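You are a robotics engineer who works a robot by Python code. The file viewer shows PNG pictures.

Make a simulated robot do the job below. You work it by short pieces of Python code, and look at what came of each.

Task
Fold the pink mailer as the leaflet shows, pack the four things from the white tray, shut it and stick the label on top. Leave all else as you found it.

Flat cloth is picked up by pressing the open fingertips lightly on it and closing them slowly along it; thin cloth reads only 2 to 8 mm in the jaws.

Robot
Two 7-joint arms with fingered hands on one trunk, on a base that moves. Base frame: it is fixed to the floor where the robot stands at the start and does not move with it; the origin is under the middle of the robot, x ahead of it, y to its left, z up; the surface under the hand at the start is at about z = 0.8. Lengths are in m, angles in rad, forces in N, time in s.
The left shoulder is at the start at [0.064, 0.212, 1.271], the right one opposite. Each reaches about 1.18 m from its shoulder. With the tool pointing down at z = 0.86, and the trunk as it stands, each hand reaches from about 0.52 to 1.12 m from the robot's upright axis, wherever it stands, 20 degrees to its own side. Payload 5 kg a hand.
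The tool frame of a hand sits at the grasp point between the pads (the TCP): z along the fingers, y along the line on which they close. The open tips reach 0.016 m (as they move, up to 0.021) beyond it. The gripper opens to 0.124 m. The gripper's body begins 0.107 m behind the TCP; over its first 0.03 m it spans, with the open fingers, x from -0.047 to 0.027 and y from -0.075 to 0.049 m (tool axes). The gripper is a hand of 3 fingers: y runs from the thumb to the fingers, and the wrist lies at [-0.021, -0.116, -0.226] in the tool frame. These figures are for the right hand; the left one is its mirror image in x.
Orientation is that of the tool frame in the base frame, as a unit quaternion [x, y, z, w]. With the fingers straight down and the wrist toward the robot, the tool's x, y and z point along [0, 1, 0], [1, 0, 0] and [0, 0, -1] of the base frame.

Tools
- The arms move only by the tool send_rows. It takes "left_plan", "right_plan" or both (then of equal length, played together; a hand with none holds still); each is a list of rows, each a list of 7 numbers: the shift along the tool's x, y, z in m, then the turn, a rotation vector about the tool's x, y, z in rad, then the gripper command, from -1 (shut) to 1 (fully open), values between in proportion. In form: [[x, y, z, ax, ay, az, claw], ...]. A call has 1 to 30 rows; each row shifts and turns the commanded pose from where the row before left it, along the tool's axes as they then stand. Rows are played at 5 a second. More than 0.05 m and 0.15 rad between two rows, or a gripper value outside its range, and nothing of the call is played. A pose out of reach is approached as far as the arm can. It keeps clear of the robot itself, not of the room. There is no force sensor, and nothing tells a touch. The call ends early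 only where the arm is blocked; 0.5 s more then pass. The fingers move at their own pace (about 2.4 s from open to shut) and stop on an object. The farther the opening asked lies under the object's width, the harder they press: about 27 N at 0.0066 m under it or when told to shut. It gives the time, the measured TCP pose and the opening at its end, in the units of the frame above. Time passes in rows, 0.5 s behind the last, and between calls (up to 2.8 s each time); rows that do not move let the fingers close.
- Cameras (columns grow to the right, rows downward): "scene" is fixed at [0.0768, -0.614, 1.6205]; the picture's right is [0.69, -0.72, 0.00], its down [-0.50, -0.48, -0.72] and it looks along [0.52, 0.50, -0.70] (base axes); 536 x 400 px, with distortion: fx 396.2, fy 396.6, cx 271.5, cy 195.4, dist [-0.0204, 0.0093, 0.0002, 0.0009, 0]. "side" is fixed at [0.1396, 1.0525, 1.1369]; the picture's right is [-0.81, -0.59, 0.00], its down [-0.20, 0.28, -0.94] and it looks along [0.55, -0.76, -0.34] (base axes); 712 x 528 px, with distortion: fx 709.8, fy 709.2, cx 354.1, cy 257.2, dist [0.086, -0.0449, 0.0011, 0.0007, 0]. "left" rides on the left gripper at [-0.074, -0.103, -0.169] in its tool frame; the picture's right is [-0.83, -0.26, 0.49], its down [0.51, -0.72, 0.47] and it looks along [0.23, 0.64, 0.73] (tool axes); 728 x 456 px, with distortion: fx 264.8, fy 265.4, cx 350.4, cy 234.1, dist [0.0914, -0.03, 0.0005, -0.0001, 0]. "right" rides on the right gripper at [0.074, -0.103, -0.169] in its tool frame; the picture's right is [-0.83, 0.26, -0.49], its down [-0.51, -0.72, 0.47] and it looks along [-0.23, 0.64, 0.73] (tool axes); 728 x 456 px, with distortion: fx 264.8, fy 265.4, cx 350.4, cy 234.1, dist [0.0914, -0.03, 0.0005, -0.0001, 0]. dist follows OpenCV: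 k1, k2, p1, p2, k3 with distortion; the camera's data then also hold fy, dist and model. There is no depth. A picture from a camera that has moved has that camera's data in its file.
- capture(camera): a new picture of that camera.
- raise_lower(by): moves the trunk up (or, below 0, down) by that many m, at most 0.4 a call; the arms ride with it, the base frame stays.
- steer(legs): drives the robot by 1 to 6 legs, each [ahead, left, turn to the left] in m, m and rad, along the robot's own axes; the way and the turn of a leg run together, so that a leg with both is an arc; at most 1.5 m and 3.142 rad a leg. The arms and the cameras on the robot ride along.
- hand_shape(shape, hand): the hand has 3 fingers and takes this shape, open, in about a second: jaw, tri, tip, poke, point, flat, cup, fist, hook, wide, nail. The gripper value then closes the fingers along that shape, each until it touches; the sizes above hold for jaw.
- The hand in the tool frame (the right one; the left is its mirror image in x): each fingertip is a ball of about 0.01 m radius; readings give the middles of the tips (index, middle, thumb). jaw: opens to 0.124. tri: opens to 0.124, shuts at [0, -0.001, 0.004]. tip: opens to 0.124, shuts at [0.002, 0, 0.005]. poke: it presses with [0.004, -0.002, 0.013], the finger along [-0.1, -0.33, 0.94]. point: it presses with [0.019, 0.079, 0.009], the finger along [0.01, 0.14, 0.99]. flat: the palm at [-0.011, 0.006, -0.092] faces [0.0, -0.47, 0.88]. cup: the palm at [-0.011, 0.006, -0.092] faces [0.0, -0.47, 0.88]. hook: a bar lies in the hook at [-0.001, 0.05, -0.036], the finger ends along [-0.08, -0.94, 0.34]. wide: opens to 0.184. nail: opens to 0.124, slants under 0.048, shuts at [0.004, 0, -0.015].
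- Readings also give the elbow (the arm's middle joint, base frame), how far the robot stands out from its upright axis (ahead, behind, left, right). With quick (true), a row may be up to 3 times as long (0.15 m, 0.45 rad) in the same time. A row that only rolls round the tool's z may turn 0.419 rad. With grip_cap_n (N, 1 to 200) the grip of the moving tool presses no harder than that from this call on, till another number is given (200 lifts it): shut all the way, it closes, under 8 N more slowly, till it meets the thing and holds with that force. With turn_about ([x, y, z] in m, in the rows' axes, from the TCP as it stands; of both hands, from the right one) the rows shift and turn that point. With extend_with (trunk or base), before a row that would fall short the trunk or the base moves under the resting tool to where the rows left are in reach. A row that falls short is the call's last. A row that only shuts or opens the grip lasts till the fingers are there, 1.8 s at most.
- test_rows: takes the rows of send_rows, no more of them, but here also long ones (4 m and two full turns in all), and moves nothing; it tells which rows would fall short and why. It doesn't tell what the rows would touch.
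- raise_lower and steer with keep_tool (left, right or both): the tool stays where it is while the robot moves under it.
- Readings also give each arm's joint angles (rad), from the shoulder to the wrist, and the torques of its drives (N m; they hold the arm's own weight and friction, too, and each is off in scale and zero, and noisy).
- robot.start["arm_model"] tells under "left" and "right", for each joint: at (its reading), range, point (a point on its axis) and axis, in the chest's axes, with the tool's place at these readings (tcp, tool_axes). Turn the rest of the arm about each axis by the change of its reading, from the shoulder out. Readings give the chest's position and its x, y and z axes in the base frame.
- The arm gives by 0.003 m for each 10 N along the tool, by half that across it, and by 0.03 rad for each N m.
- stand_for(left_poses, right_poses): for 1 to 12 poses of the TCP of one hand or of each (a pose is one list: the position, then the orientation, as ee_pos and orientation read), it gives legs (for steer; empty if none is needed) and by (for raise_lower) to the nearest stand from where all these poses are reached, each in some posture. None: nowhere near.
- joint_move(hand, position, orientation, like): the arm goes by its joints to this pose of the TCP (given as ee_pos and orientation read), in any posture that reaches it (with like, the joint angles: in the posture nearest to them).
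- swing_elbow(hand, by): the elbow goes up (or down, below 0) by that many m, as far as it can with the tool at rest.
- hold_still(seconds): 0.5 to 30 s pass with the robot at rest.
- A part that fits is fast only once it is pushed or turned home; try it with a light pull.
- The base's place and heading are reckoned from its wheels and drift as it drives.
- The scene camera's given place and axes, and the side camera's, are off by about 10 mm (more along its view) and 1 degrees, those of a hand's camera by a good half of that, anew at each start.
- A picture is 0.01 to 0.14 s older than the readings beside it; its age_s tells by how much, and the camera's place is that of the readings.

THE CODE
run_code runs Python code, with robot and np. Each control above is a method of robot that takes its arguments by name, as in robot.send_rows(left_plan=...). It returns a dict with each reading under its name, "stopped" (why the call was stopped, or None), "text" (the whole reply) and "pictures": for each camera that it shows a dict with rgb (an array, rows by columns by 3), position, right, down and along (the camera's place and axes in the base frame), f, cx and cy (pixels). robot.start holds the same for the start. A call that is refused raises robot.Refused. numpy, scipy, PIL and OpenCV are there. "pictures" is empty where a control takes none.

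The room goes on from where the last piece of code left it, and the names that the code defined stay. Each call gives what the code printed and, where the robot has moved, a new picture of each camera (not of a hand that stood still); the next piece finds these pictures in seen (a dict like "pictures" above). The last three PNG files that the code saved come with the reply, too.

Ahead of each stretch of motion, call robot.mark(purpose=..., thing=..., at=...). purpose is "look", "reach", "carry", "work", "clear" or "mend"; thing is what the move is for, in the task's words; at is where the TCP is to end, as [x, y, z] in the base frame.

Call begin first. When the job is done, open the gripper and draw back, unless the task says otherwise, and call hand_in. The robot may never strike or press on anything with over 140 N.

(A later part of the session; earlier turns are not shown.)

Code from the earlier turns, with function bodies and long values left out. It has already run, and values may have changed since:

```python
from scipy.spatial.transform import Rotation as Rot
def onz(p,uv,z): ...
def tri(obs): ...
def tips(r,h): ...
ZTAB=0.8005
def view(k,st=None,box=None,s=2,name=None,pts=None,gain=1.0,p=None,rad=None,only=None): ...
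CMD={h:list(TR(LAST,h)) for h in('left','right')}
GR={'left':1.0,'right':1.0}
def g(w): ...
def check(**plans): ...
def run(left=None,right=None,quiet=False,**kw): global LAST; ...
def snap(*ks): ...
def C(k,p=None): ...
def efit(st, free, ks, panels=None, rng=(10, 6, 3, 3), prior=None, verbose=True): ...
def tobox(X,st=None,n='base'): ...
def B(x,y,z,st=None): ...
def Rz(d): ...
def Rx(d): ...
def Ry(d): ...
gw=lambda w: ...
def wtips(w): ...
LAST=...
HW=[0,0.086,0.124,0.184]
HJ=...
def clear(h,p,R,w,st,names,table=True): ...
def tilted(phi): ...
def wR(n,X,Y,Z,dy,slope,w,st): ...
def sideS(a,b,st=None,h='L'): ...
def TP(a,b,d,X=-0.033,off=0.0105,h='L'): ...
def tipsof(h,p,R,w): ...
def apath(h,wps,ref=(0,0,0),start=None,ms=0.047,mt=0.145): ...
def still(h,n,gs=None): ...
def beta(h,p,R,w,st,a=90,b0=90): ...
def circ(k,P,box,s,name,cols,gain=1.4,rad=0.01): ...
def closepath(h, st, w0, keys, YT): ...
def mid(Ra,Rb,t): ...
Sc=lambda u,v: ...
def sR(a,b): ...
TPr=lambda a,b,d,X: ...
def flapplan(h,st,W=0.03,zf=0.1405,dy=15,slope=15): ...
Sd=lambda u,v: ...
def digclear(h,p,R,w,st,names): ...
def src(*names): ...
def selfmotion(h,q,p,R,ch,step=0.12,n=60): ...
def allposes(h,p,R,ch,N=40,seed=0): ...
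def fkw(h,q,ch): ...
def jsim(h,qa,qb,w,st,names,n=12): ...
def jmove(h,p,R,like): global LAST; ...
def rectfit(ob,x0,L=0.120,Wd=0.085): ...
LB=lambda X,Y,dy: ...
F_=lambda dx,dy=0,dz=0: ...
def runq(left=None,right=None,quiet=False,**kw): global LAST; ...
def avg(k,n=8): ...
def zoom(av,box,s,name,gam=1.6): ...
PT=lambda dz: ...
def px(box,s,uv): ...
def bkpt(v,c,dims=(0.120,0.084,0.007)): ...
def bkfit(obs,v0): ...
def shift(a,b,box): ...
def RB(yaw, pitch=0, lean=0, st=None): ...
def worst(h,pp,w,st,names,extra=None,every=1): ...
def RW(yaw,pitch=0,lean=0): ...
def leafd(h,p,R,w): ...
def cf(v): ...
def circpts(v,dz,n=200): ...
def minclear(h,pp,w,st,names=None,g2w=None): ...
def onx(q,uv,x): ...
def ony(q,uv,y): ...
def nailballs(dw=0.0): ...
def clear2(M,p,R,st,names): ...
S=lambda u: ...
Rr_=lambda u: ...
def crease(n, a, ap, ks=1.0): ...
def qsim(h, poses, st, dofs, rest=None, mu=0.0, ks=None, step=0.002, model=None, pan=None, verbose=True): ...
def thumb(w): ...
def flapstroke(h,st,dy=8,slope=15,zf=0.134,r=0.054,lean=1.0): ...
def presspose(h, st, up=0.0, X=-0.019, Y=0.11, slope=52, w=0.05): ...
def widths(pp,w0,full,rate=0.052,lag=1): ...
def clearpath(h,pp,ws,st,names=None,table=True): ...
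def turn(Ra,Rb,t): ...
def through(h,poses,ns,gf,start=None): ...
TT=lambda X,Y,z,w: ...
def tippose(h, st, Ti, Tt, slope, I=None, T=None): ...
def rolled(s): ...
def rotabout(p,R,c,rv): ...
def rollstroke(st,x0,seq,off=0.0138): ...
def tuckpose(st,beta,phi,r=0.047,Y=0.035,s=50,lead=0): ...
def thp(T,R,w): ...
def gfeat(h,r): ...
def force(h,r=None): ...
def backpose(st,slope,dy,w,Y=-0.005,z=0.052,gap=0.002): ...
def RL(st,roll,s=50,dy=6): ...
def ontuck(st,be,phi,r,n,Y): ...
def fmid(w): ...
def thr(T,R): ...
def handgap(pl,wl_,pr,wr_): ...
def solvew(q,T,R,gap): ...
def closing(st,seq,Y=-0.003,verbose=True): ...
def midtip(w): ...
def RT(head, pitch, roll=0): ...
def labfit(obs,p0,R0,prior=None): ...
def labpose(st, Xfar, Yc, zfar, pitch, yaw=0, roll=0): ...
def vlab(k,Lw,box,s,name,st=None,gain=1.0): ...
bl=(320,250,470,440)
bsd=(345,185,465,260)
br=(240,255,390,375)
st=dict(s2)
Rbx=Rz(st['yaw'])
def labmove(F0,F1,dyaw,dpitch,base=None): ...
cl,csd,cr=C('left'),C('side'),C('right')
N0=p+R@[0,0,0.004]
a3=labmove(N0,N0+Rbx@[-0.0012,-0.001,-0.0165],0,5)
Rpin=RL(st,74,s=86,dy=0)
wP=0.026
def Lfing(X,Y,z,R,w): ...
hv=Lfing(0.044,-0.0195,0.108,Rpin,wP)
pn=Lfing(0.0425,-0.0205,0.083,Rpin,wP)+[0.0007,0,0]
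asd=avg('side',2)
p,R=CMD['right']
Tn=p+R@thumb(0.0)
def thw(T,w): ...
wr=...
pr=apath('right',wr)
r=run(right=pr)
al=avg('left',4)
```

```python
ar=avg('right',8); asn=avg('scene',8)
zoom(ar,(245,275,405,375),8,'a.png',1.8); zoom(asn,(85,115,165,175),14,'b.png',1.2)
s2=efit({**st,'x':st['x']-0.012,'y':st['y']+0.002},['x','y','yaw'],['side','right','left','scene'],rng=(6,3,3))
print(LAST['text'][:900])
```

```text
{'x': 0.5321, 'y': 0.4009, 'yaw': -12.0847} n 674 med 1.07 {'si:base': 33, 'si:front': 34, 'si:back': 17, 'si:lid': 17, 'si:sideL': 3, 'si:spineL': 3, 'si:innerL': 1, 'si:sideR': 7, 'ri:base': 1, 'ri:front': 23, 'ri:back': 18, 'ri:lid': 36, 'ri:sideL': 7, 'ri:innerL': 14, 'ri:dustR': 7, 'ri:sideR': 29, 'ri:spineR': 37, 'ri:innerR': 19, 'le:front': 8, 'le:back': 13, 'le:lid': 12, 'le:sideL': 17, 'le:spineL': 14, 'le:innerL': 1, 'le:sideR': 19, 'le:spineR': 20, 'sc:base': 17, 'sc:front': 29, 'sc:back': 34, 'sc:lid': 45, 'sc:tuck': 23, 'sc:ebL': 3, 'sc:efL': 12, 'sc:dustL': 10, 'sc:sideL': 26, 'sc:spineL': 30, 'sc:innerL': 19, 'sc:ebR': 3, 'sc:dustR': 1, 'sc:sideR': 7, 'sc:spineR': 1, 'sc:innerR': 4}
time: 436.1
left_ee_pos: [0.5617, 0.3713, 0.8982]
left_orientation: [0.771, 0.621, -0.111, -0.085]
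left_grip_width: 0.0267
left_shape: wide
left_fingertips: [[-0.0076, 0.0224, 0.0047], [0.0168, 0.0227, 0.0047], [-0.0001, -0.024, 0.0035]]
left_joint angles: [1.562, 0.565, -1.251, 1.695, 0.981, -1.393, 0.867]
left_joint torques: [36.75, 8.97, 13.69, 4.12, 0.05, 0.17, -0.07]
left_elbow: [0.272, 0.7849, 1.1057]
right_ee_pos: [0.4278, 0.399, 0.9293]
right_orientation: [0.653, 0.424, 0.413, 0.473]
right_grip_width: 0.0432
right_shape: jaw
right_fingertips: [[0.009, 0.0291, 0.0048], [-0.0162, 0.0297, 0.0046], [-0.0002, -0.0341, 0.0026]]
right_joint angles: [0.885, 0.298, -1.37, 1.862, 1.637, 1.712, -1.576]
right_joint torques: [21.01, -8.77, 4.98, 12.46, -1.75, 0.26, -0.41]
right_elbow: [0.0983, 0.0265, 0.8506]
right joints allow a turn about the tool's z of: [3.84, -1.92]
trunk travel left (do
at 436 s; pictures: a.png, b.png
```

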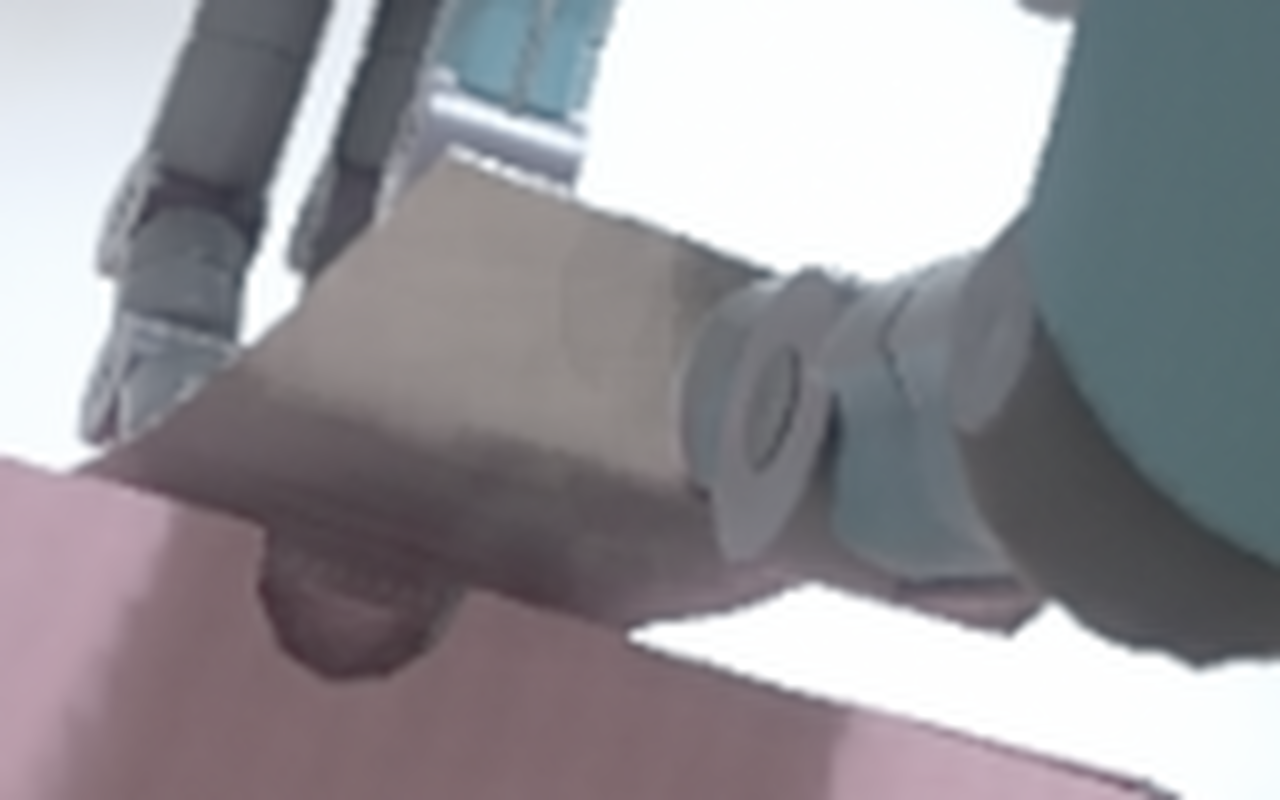

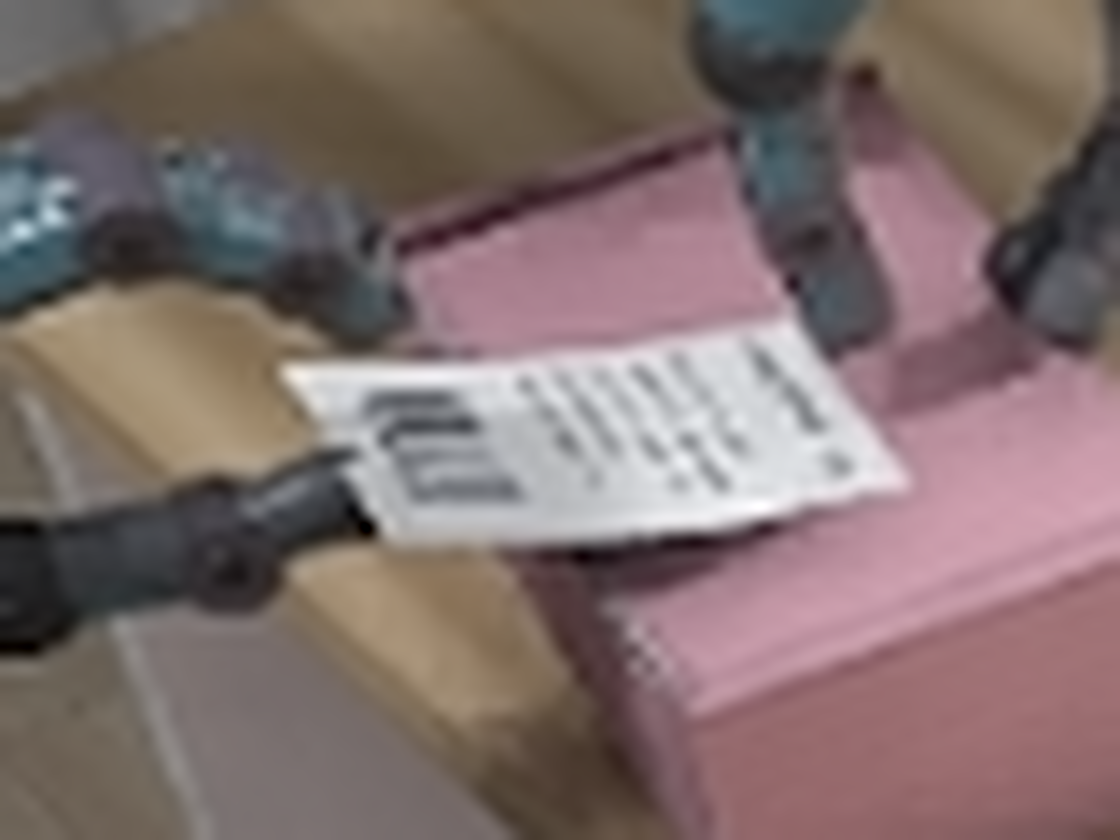

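```python
st=dict(s2); ST=dict(st); Rbx=Rz(st['yaw'])
cl,cr,cs=C('left'),C('right'),C('scene'); bl=(240,170,560,456)
s3=efit(st,['x','y','yaw'],['left'],rng=(4,3))
for nm,u,z in (('FR',(692,562),0.0748),('far edge',(548,630),0.0748),('left edge',(358,795),0.075),('left edge',(400,980),0.076),('right edge',(800,790),0.076),('back edge',(500,352),0.0762),('back edge',(750,222),0.0762),('front wall inner',(920,1000),0.075),('front wall inner',(1160,885),0.075)):
    print(nm,np.round(tobox(onz(cl,px(bl,4,u),ZTAB+z)[0],st),4))
X,e=tri([(cr,px((245,275,405,375),8,(455,150))),(cs,px((85,115,165,175),14,(278,368)))]); print('NL',np.round(tobox(X,st),4),e)
for u in ((792,317),(910,487)): print('scene far',np.round(tobox(onz(cs,px((85,115,165,175),14,u),ZTAB+0.075)[0],st),4))
print('thumb',np.round(tobox(tips(LAST,'right')[2],st),4),'cmd',np.round(tobox(CMD['right'][0]+CMD['right'][1]@thumb(0.04),st),4))
for w in (0,0.02,0.04,0.08,0.124):
    A=np.array(HJ['t']); J=np.array([[np.interp(w,HW,A[:,k,0]),np.interp(w,HW,A[:,k,1])] for k in range(3)]); d=J[2]-J[1]; print(w,np.round(J,3).tolist(),'distal slant',round(np.degrees(np.arctan2(d[0],d[1]))))
```

```text
{'x': 0.5316, 'y': 0.4007, 'yaw': -11.8038} n 103 med 0.67 {'le:front': 8, 'le:back': 13, 'le:lid': 12, 'le:sideL': 17, 'le:spineL': 13, 'le:innerL': 1, 'le:sideR': 19, 'le:spineR': 20}
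FR [ 0.0066 -0.0579  0.074 ]
far edge [ 0.0068 -0.0282  0.074 ]
left edge [-0.0043  0.0179  0.0742]
left edge [-0.0331  0.0204  0.0752]
right edge [-0.0314 -0.0569  0.0752]
back edge [ 0.0584 -0.0424  0.0755]
back edge [ 0.0578 -0.0979  0.0755]
front wall inner [-0.0613 -0.0587  0.0742]
front wall inner [-0.0585 -0.097   0.0742]
NL [-0.1021  0.0199  0.106 ] [0.17861539063381573, 0.04152194142629903]
scene far [0.0083 0.0208 0.0743]
scene far [ 0.0067 -0.0564  0.0742]
thumb [-0.1059 -0.0187  0.0945] cmd [-0.1041 -0.0208  0.0982]
0 [[-0.035, -0.058], [-0.023, -0.02], [-0.011, 0.004]] distal slant 27
0.02 [[-0.038, -0.058], [-0.03, -0.02], [-0.021, 0.004]] distal slant 20
0.04 [[-0.041, -0.058], [-0.036, -0.02], [-0.031, 0.004]] distal slant 14
0.08 [[-0.046, -0.058], [-0.05, -0.021], [-0.05, 0.004]] distal slant 0
0.124 [[-0.048, -0.055], [-0.064, -0.02], [-0.072, 0.002]] distal slant -19
at 436 s; pictures: none, as the robot has not moved
```

```python
def RDn(st,lean=0,side=0):
    z=np.array([0,0,-1.]); y=np.array([0,-1.,0]); R=np.array([np.cross(y,z),y,z]).T
    return Rz(st['yaw'])@Ry(lean)@Rx(side)@R
wQ=0.03; RQ=RDn(st,0)
def press3(X,Y,z,R=None,w=None):
    R=RQ if R is None else R; w=w or wQ; T=wtips(w)*[-1,1,1]; c=(T[:2].mean(0)+T[2])/2
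    return B(X,Y,z,st)-R@c
hq=press3(0.029,-0.0195,0.112); pq=press3(0.029,-0.0195,0.078)
print(np.round(tobox(pq+(wtips(wQ)*[-1,1,1])@RQ.T,st),4),'wrist',hq+RQ@[0.021,-0.116,-0.226])
p,R=CMD['left']; print(np.degrees(Rot.from_matrix(RQ@R.T).as_rotvec()))
pl=apath('left',[(3,p+[0,0,0.026],turn(R,RQ,0.06),gw(0.026)),(10,hq,RQ,gw(wQ))])
pR,RR=CMD['right']; tgt=pR+Rbx@[0.0488,0,0]
pr=[(pR,RR,GR['right'])]*4+apath('right',[(9,tgt,RR,GR['right'])])
ws=[(q[2]+1)*0.092 for q in pl]
print(len(pl),clearpath('left',pl,ws,st,['lid'],False)); print(handgap(pl,ws,pr,0.043)); print(clearpath('right',pr,[0.043]*len(pr),st,['lid','front'],False))
print(handgap([(pq,RQ,0)],[wQ],[(tgt,RR,0)],0.043))
check(left=pl+[(pq,RQ,gw(wQ))],right=pr)
```

```text
[[ 0.0184 -0.0435  0.0764]
 [ 0.0428 -0.0454  0.0757]
 [ 0.0274  0.0055  0.0784]] wrist [0.59956828 0.48477407 1.141675  ]
[-12.59111717 -13.25667224 -89.09896358]
17 ['lid/m2 5', 'lid/m2 17', 'lid/m2 22', 'lid/m2 22', 'lid/m2 23', 'lid/m2 23', 'lid/m2 23', 'lid/m2 23', 'lid/m2 23', 'lid/m2 23', 'lid/m2 24', 'lid/m2 24', 'lid/m2 24', 'lid/m2 25', 'lid/m2 25', 'lid/m2 25', 'lid/m2 25']
[0.078 0.078 0.078 0.078 0.074 0.069 0.063 0.058 0.053 0.05  0.047 0.046
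 0.047 0.05  0.049 0.045 0.043]
['front/t2 38', 'front/t2 38', 'front/t2 38', 'front/t2 38', 'front/t2 34', 'front/t2 30', 'front/t2 25', 'front/t2 20', 'front/t2 16', 'front/t2 13', 'front/t2 12', 'front/t2 12', 'front/t2 12']
[0.038]
left rows 18 max step 0.034 turn 0.141 ik err 0.0000 margin 0.62 elbow [0.27 0.78 1.09] q [ 1.53  0.55 -1.19  1.44  1.71 -1.28 -1.04]
right rows 18 max step 0.007 turn 0.000 ik err 0.0000 margin 0.35 elbow [-0.02  0.1   0.8 ] q [ 0.57  0.14 -0.91  1.81  1.4   1.25 -1.52]
every row is in reach
left fingertips at the last pose, as now bent (base frame): [[0.543, 0.356, 0.877], [0.566, 0.35, 0.877], [0.56, 0.4, 0.879]]
right fingertips at the last pose, as now bent (base frame): [[0.488, 0.39, 0.957], [0.48, 0.366, 0.955], [0.473, 0.394, 0.896]]
at 436 s; pictures: scene, side
```

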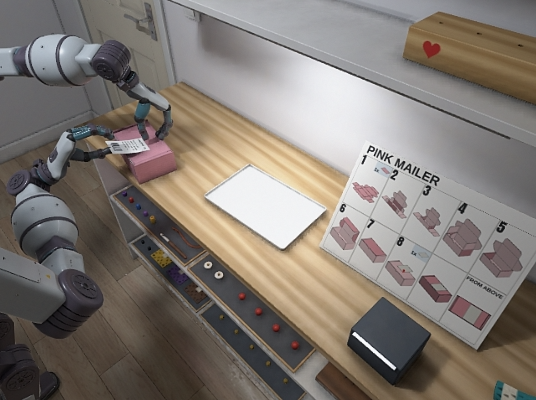

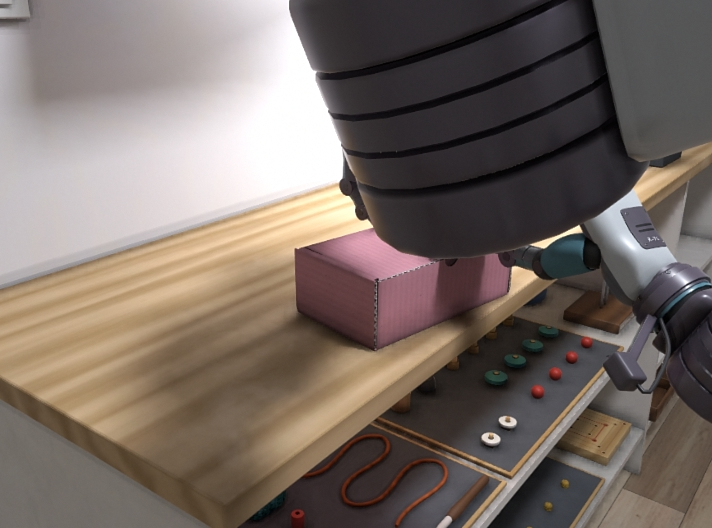

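```python
RQ=RDn(st,0,-2); hq=press3(0.029,-0.0195,0.110); pq=press3(0.029,-0.0195,0.078)
pl=apath('left',[(3,p+[0,0,0.026],turn(R,RQ,0.06),gw(0.026)),(10,hq,RQ,gw(wQ))])
pr=[(pR,RR,GR['right'])]*4+apath('right',[(4,pR+Rbx@[0.022,0,0.004],RR,GR['right']),(5,tgt+[0,0,-0.001],RR,GR['right'])])
robot.mark(purpose='mend',thing='label: slide it back into place on the lid',at=list(map(float,tgt)))
r=run(left=pl,right=pr)
al=avg('left',4); snap('right','scene','side')
zoom(al,(200,170,600,456),3.5,'a.png',1.0); view('scene',None,box=(100,100,190,190),s=10,name='b.png'); view('side',None,box=(280,190,540,360),s=5,name='c.png')
```

```text
t 440.4 chest [-0.1344, 0.3479, 1.2794]
left wide pos [0.5547 0.377  0.9139] ypr [-92.3  -2.2  41.7] dev mm [-0.1  1.2  0.2] deg [ 0.02 -0.21  0.26] w 0.0305
   tips [[-0.0077, 0.0249, 0.0036], [0.0164, 0.0245, 0.0053], [0.0002, -0.0247, 0.003]] world [[0.542, 0.3541, 0.9111], [0.5657, 0.3495, 0.9095], [0.5599, 0.401, 0.9101]]
   q [1.524, 0.557, -1.117, 1.468, 1.721, -1.325, -1.018] tau [43.84, 8.94, 15.83, 6.37, 1.3, 0.78, 0.07] elbow [0.2709, 0.7828, 1.0909]
right jaw pos [0.4753 0.3871 0.9273] ypr [25.2 76.2  8.5] dev mm [ 0.4 -0.1 -1.5] deg [ 0.09  0.07 -0.17] w 0.0417
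   tips [[0.009, 0.0291, 0.0048], [-0.0162, 0.0297, 0.0046], [0.0011, -0.0323, 0.0031]] world [[0.4873, 0.3886, 0.9557], [0.4797, 0.3648, 0.9528], [0.4732, 0.3936, 0.8956]]
   q [0.915, 0.302, -1.316, 1.806, 1.688, 1.653, -1.525] tau [23.83, -7.44, 6.22, 12.36, -1.6, 0.31, -0.32] elbow [0.111, 0.025, 0.8636]
at 440 s; pictures: scene, right, left, side, a.png, b.png, c.png
```

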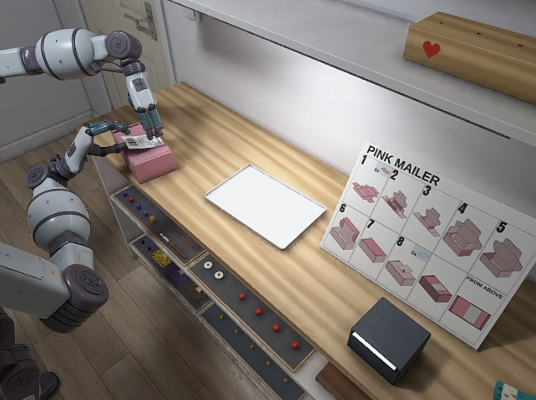

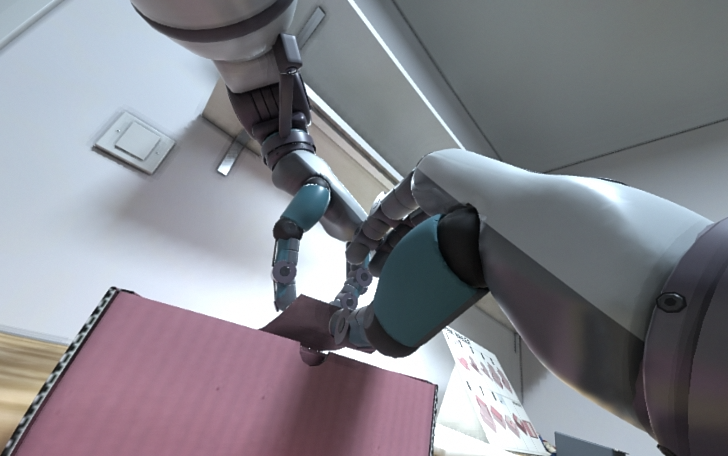

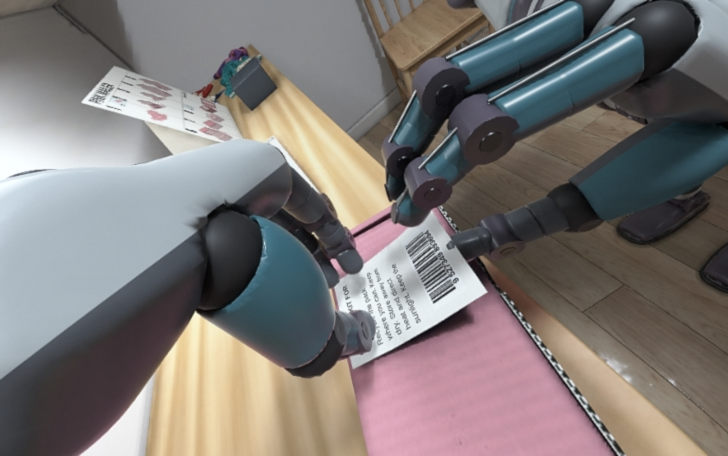

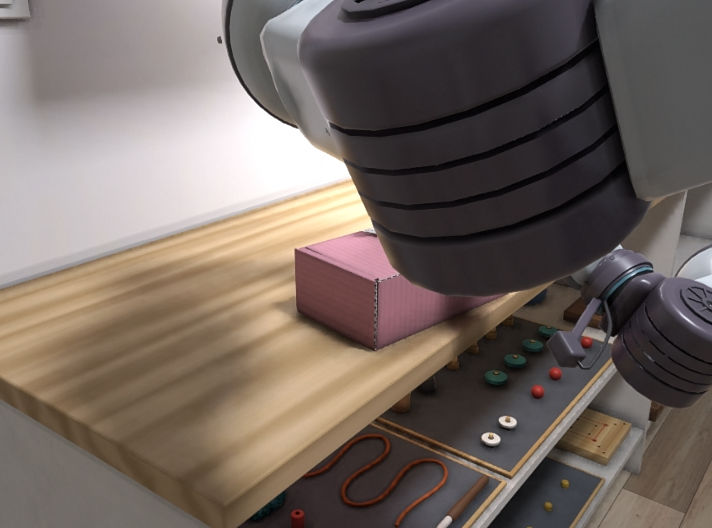

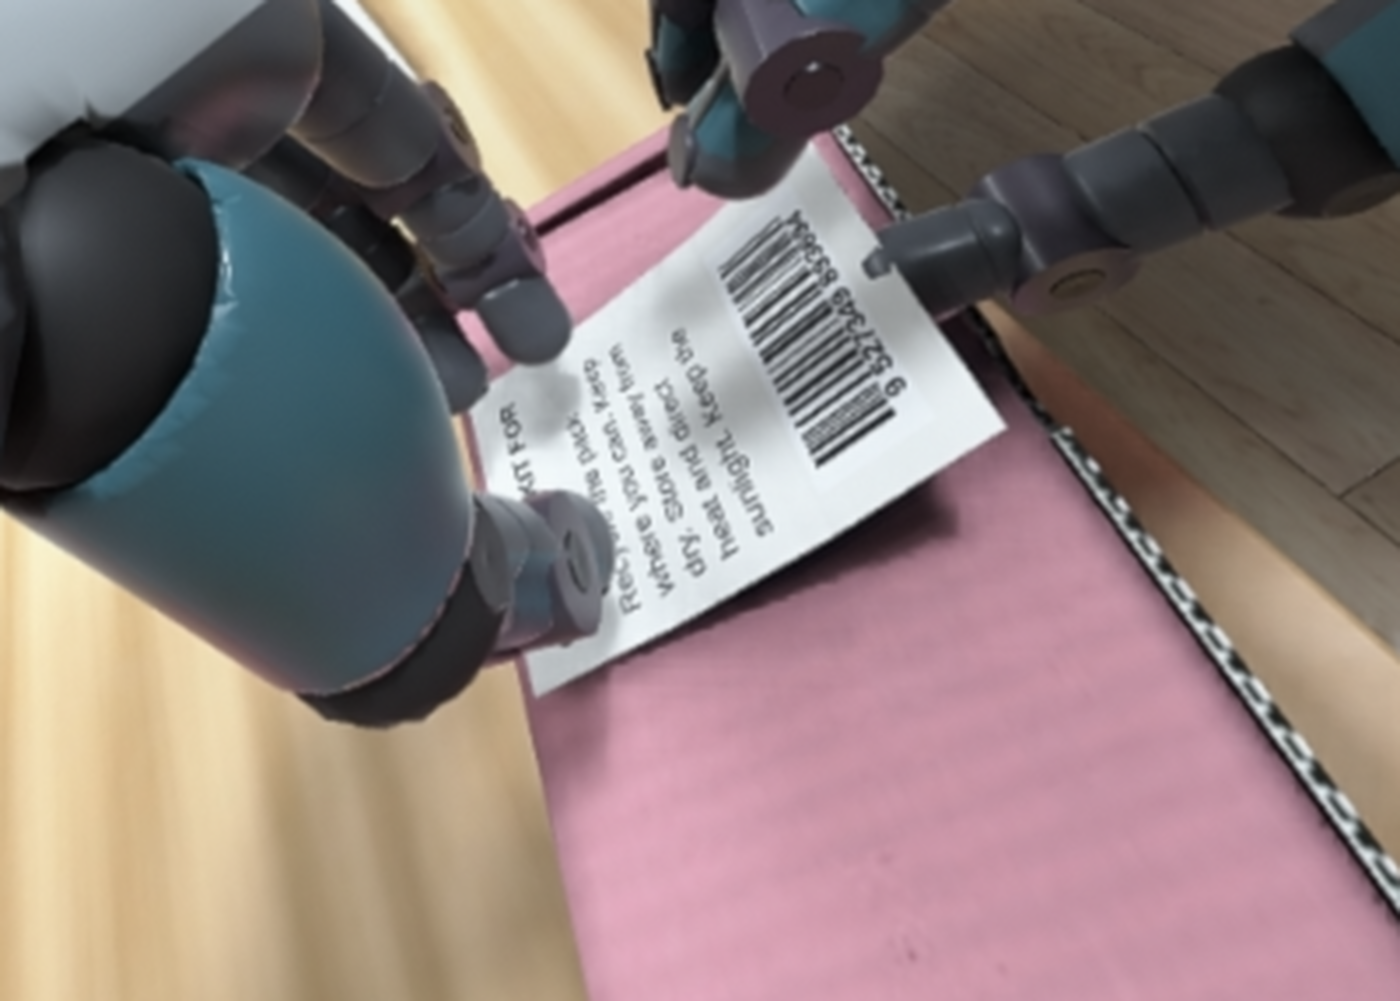

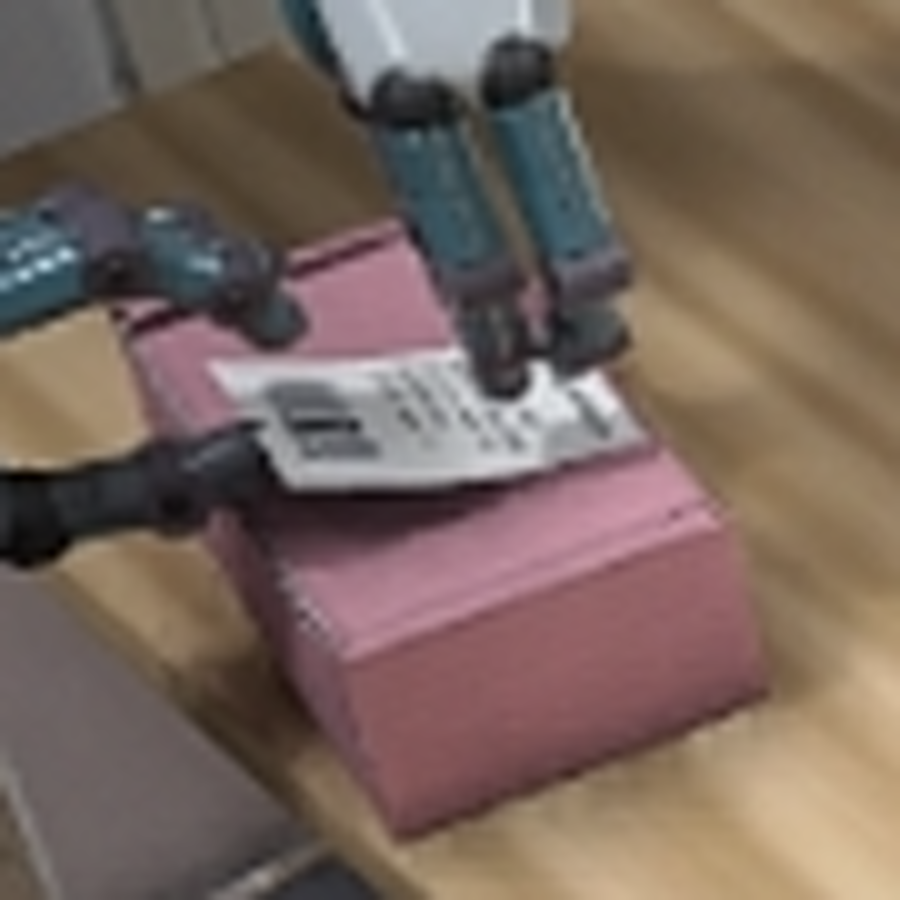

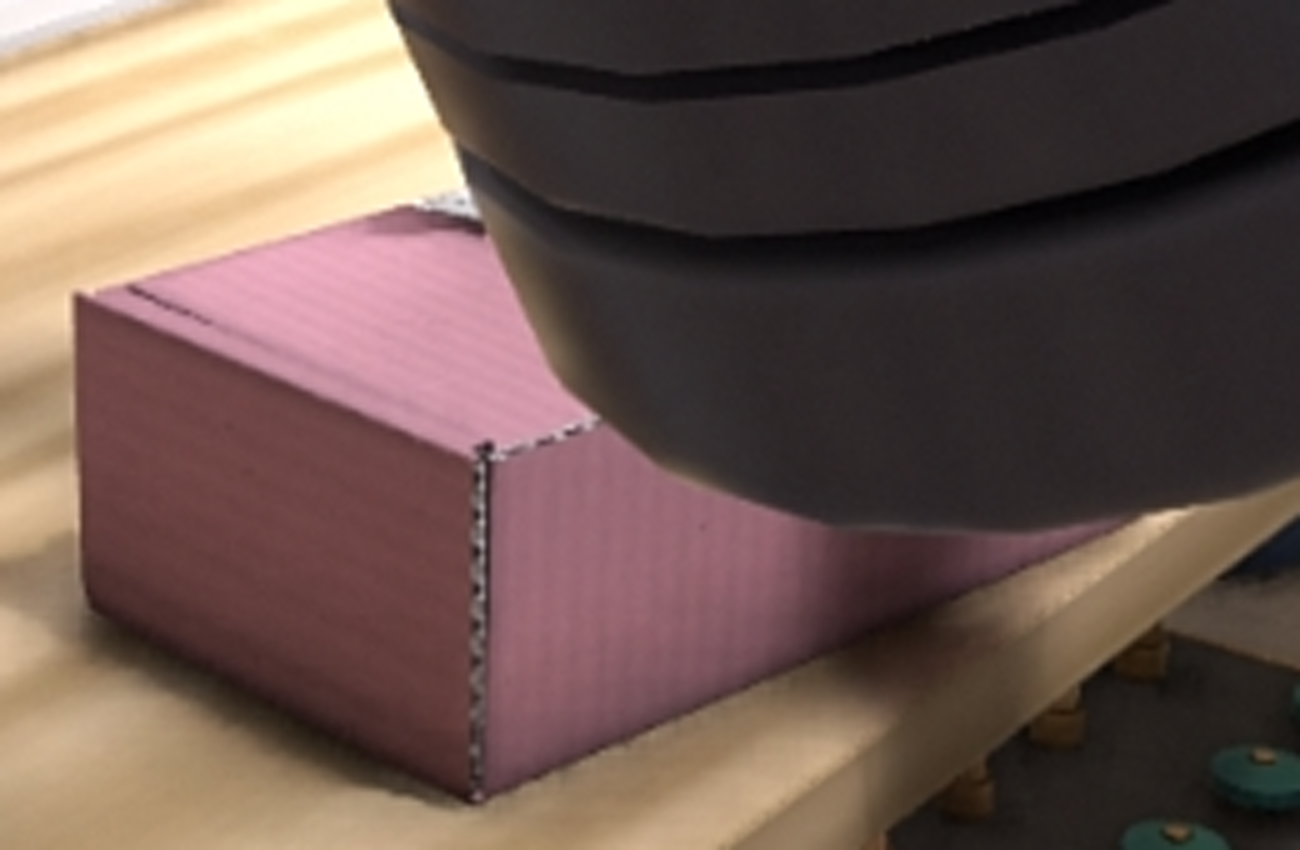

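```python
pq=press3(0.029,-0.0195,0.0775)+[0,-0.001,0]
robot.mark(purpose='work',thing='label: press it on the lid',at=list(map(float,pq)))
r=run(left=apath('left',[(3,press3(0.029,-0.0195,0.089)+[0,-0.001,0],RQ,gw(wQ)),(3,pq,RQ,gw(wQ))]))
print('L',force('left')[0],'R',force('right')[0]); print(np.round(tobox(tips(r,'left'),st),4))
al=avg('left',4); snap('right','scene','side')
zoom(al,(200,170,600,456),3.5,'a.png',1.0); view('scene',None,box=(100,100,190,190),s=10,name='b.png')
```

```text
t 442.1 chest [-0.1362, 0.3478, 1.2807]
left wide pos [0.5563 0.3744 0.8922] ypr [-93.6  -3.5  41.9] dev mm [ 1.5 -0.4 11. ] deg [ 1.03 -0.44 -0.2 ] w 0.0305
   tips [[-0.0077, 0.0249, 0.0036], [0.0164, 0.0245, 0.0053], [-0.0013, -0.0248, 0.0027]] world [[0.5435, 0.3517, 0.889], [0.5671, 0.3469, 0.8873], [0.5603, 0.3989, 0.8891]]
   q [1.511, 0.546, -1.141, 1.442, 1.707, -1.309, -1.045] tau [30.5, 8.49, 7.16, 2.84, -0.32, 0.52, -0.25] elbow [0.2695, 0.7772, 1.0862]
right jaw pos [0.4748 0.3875 0.9266] ypr [25.4 76.4  8.3] dev mm [-0.1  0.3 -2.2] deg [-0.05 -0.14 -0.06] w 0.0413
   tips [[0.009, 0.0291, 0.0048], [-0.0162, 0.0297, 0.0046], [0.0006, -0.0326, 0.0036]] world [[0.4867, 0.3891, 0.955], [0.4791, 0.3652, 0.9521], [0.4731, 0.3934, 0.8944]]
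   q [0.913, 0.302, -1.316, 1.801, 1.688, 1.653, -1.522] tau [23.68, -7.67, 5.93, 12.55, -1.81, 0.21, -0.37] elbow [0.1096, 0.0293, 0.8634]
L [  1.15  -3.38 -19.71  -0.07   0.09   0.03] R [ 0.69 -0.19  0.43 -0.02 -0.06  0.02]
[[ 0.0214 -0.0457  0.0877]
 [ 0.0455 -0.0454  0.0861]
 [ 0.028   0.0039  0.0879]]
at 442 s; pictures: scene, left, side, a.png, b.png
```

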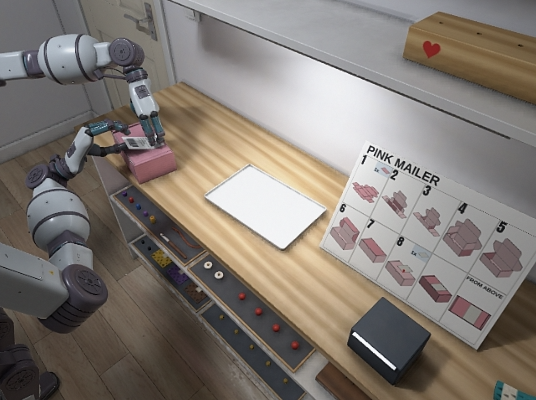

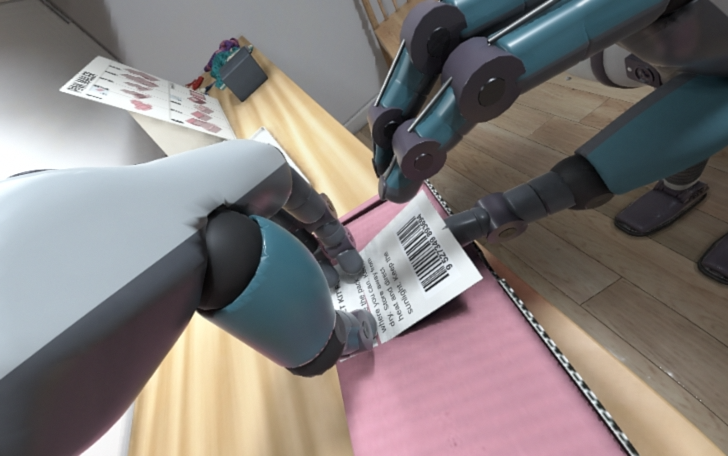

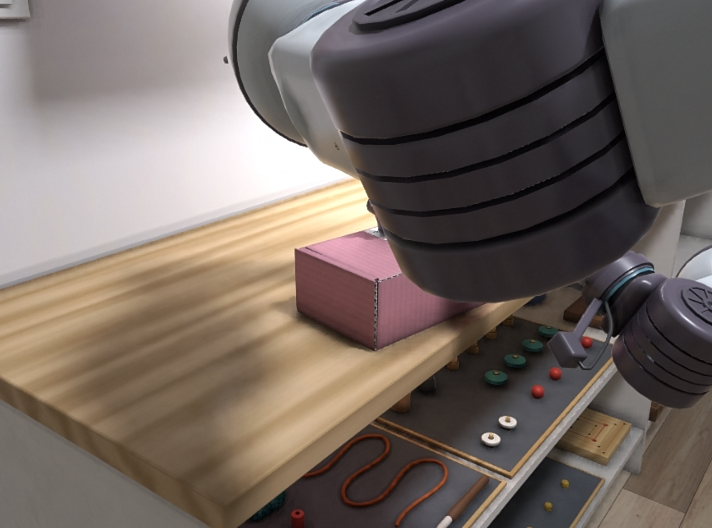

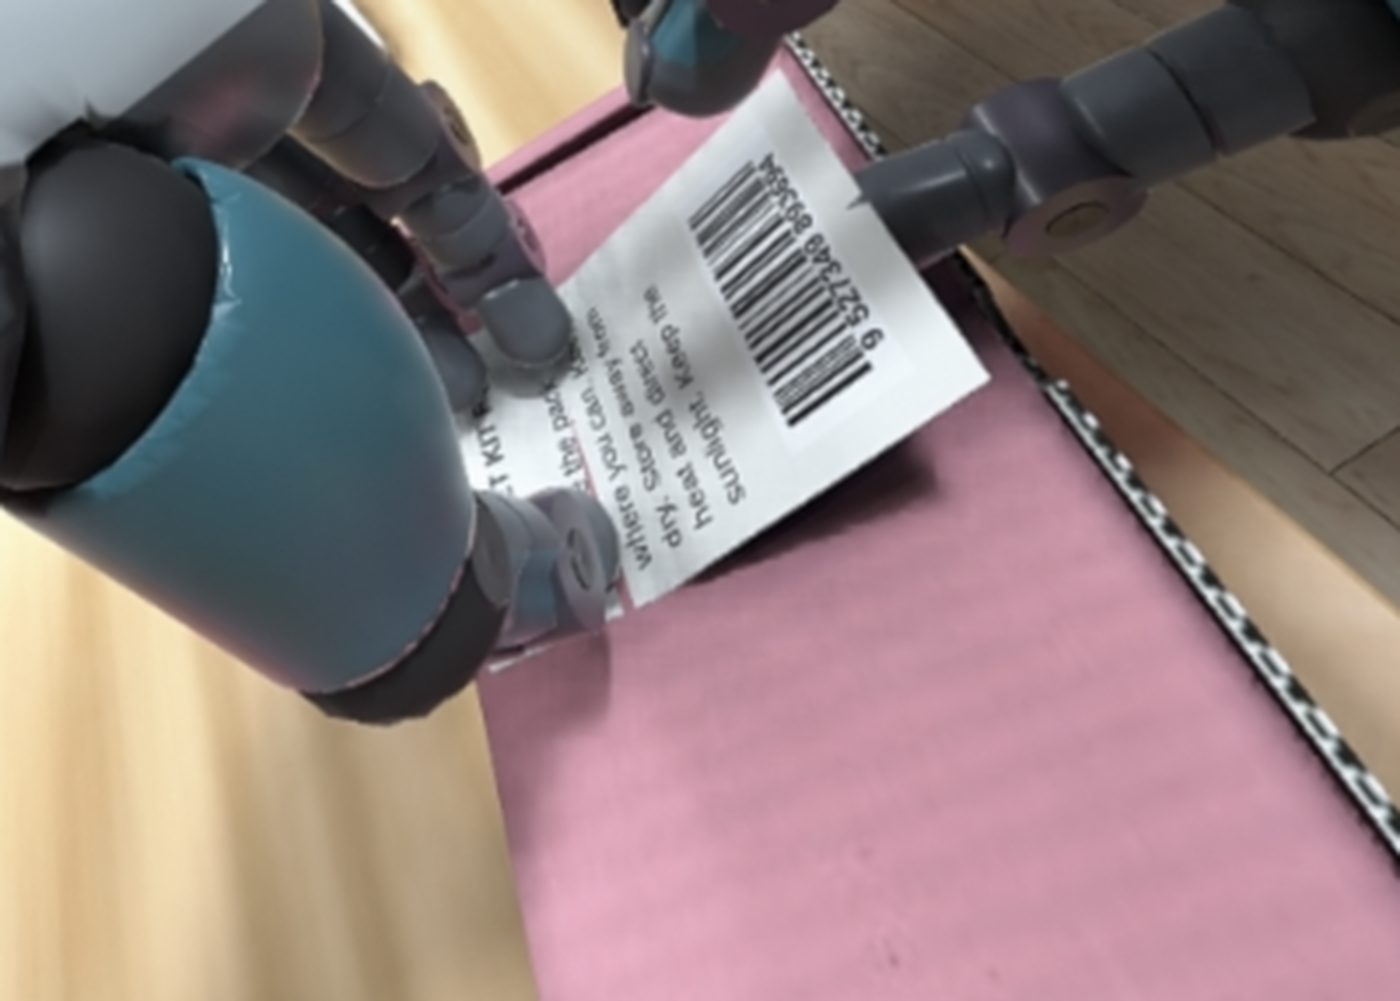

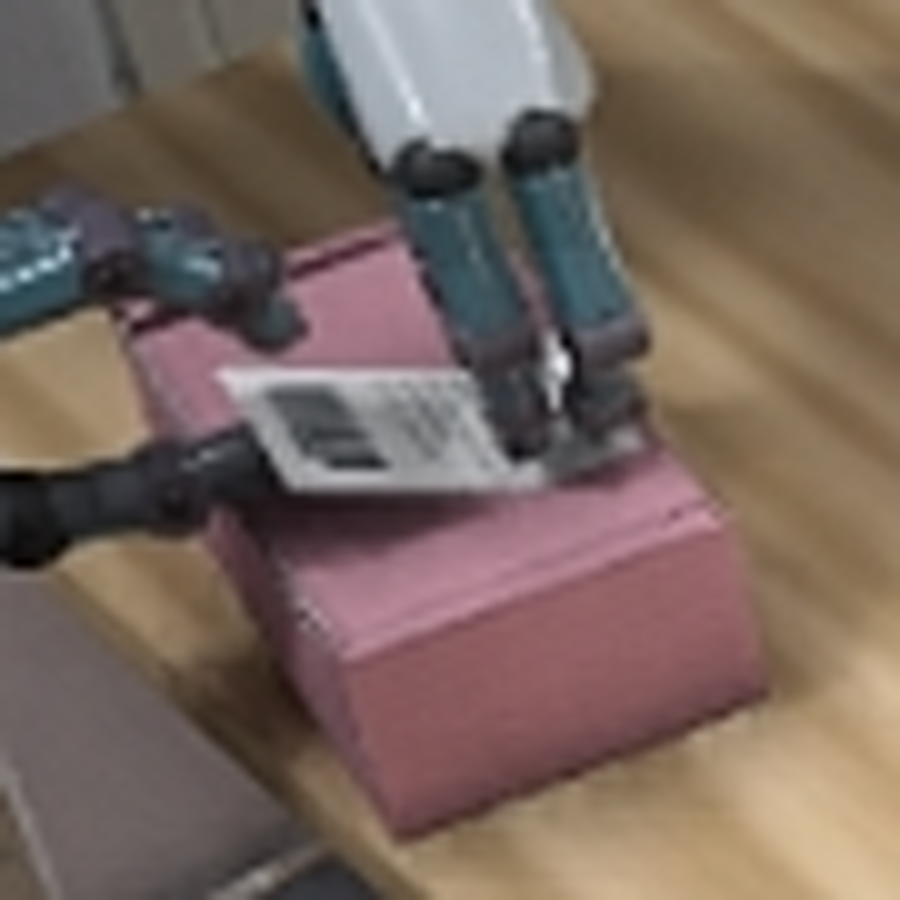

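```python
pR,RR=CMD['right']
robot.mark(purpose='clear',thing='label: peel the thumb off it',at=list(map(float,pR+Rbx@[-0.06,0,-0.01])))
Tn=pR+RR@thumb(0.04); Q=Rbx@Ry(5)@Rbx.T
r=run(right=apath('right',[(4,Tn+Rbx@[-0.011,0,-0.004]-Q@RR@thumb(0.04),Q@RR,GR['right'])]))
print('L',force('left')[0],'R',force('right')[0]); print(np.round(tobox(tips(r,'right'),st),4))
al=avg('left',4); snap('right','scene','side')
zoom(al,(200,170,600,456),3.5,'a.png',1.0); view('scene',None,box=(100,100,190,190),s=10,name='b.png'); view('right',None,box=(220,250,420,400),s=6,name='c.png',gain=1.7)
```

```text
t 444.1 chest [-0.1363, 0.3481, 1.2782]
left wide pos [0.5557 0.3748 0.8906] ypr [-93.4  -3.2  41.8] dev mm [ 0.9 -0.   9.4] deg [ 0.82 -0.3  -0.2 ] w 0.0314
   tips [[-0.0077, 0.0249, 0.0036], [0.0164, 0.0245, 0.0053], [-0.0001, -0.0261, 0.0036]] world [[0.5429, 0.352, 0.8875], [0.5665, 0.3473, 0.8858], [0.5611, 0.4002, 0.8865]]
   q [1.513, 0.546, -1.141, 1.445, 1.707, -1.309, -1.042] tau [31.61, 9.98, 8.94, 3.01, -0.45, 0.63, -0.44] elbow [0.2679, 0.7788, 1.0863]
right jaw pos [0.4673 0.3888 0.9235] ypr [24.6 72.3 11.3] dev mm [ 0.5 -0.2 -1. ] deg [-0.09 -0.09 -0.15] w 0.0393
   tips [[0.009, 0.0291, 0.0048], [-0.0162, 0.0297, 0.0046], [0.0011, -0.0314, 0.0038]] world [[0.4816, 0.3899, 0.9508], [0.4737, 0.3661, 0.9482], [0.4635, 0.3954, 0.8928]]
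   q [0.902, 0.297, -1.304, 1.85, 1.758, 1.655, -1.581] tau [23.31, -8.42, 6.07, 12.87, -1.7, 0.19, -0.45] elbow [0.1048, 0.0269, 0.8593]
L [ 2.090e+00 -1.930e+00 -1.745e+01 -1.400e-01  1.000e-02 -4.000e-02] R [ 1.15 -0.3   0.46  0.01  0.06 -0.04]
[[-0.0471 -0.0213  0.1496]
 [-0.0498 -0.0462  0.1469]
 [-0.066  -0.0197  0.0915]]
at 444 s; pictures: scene, right, side, a.png, b.png, c.png
```

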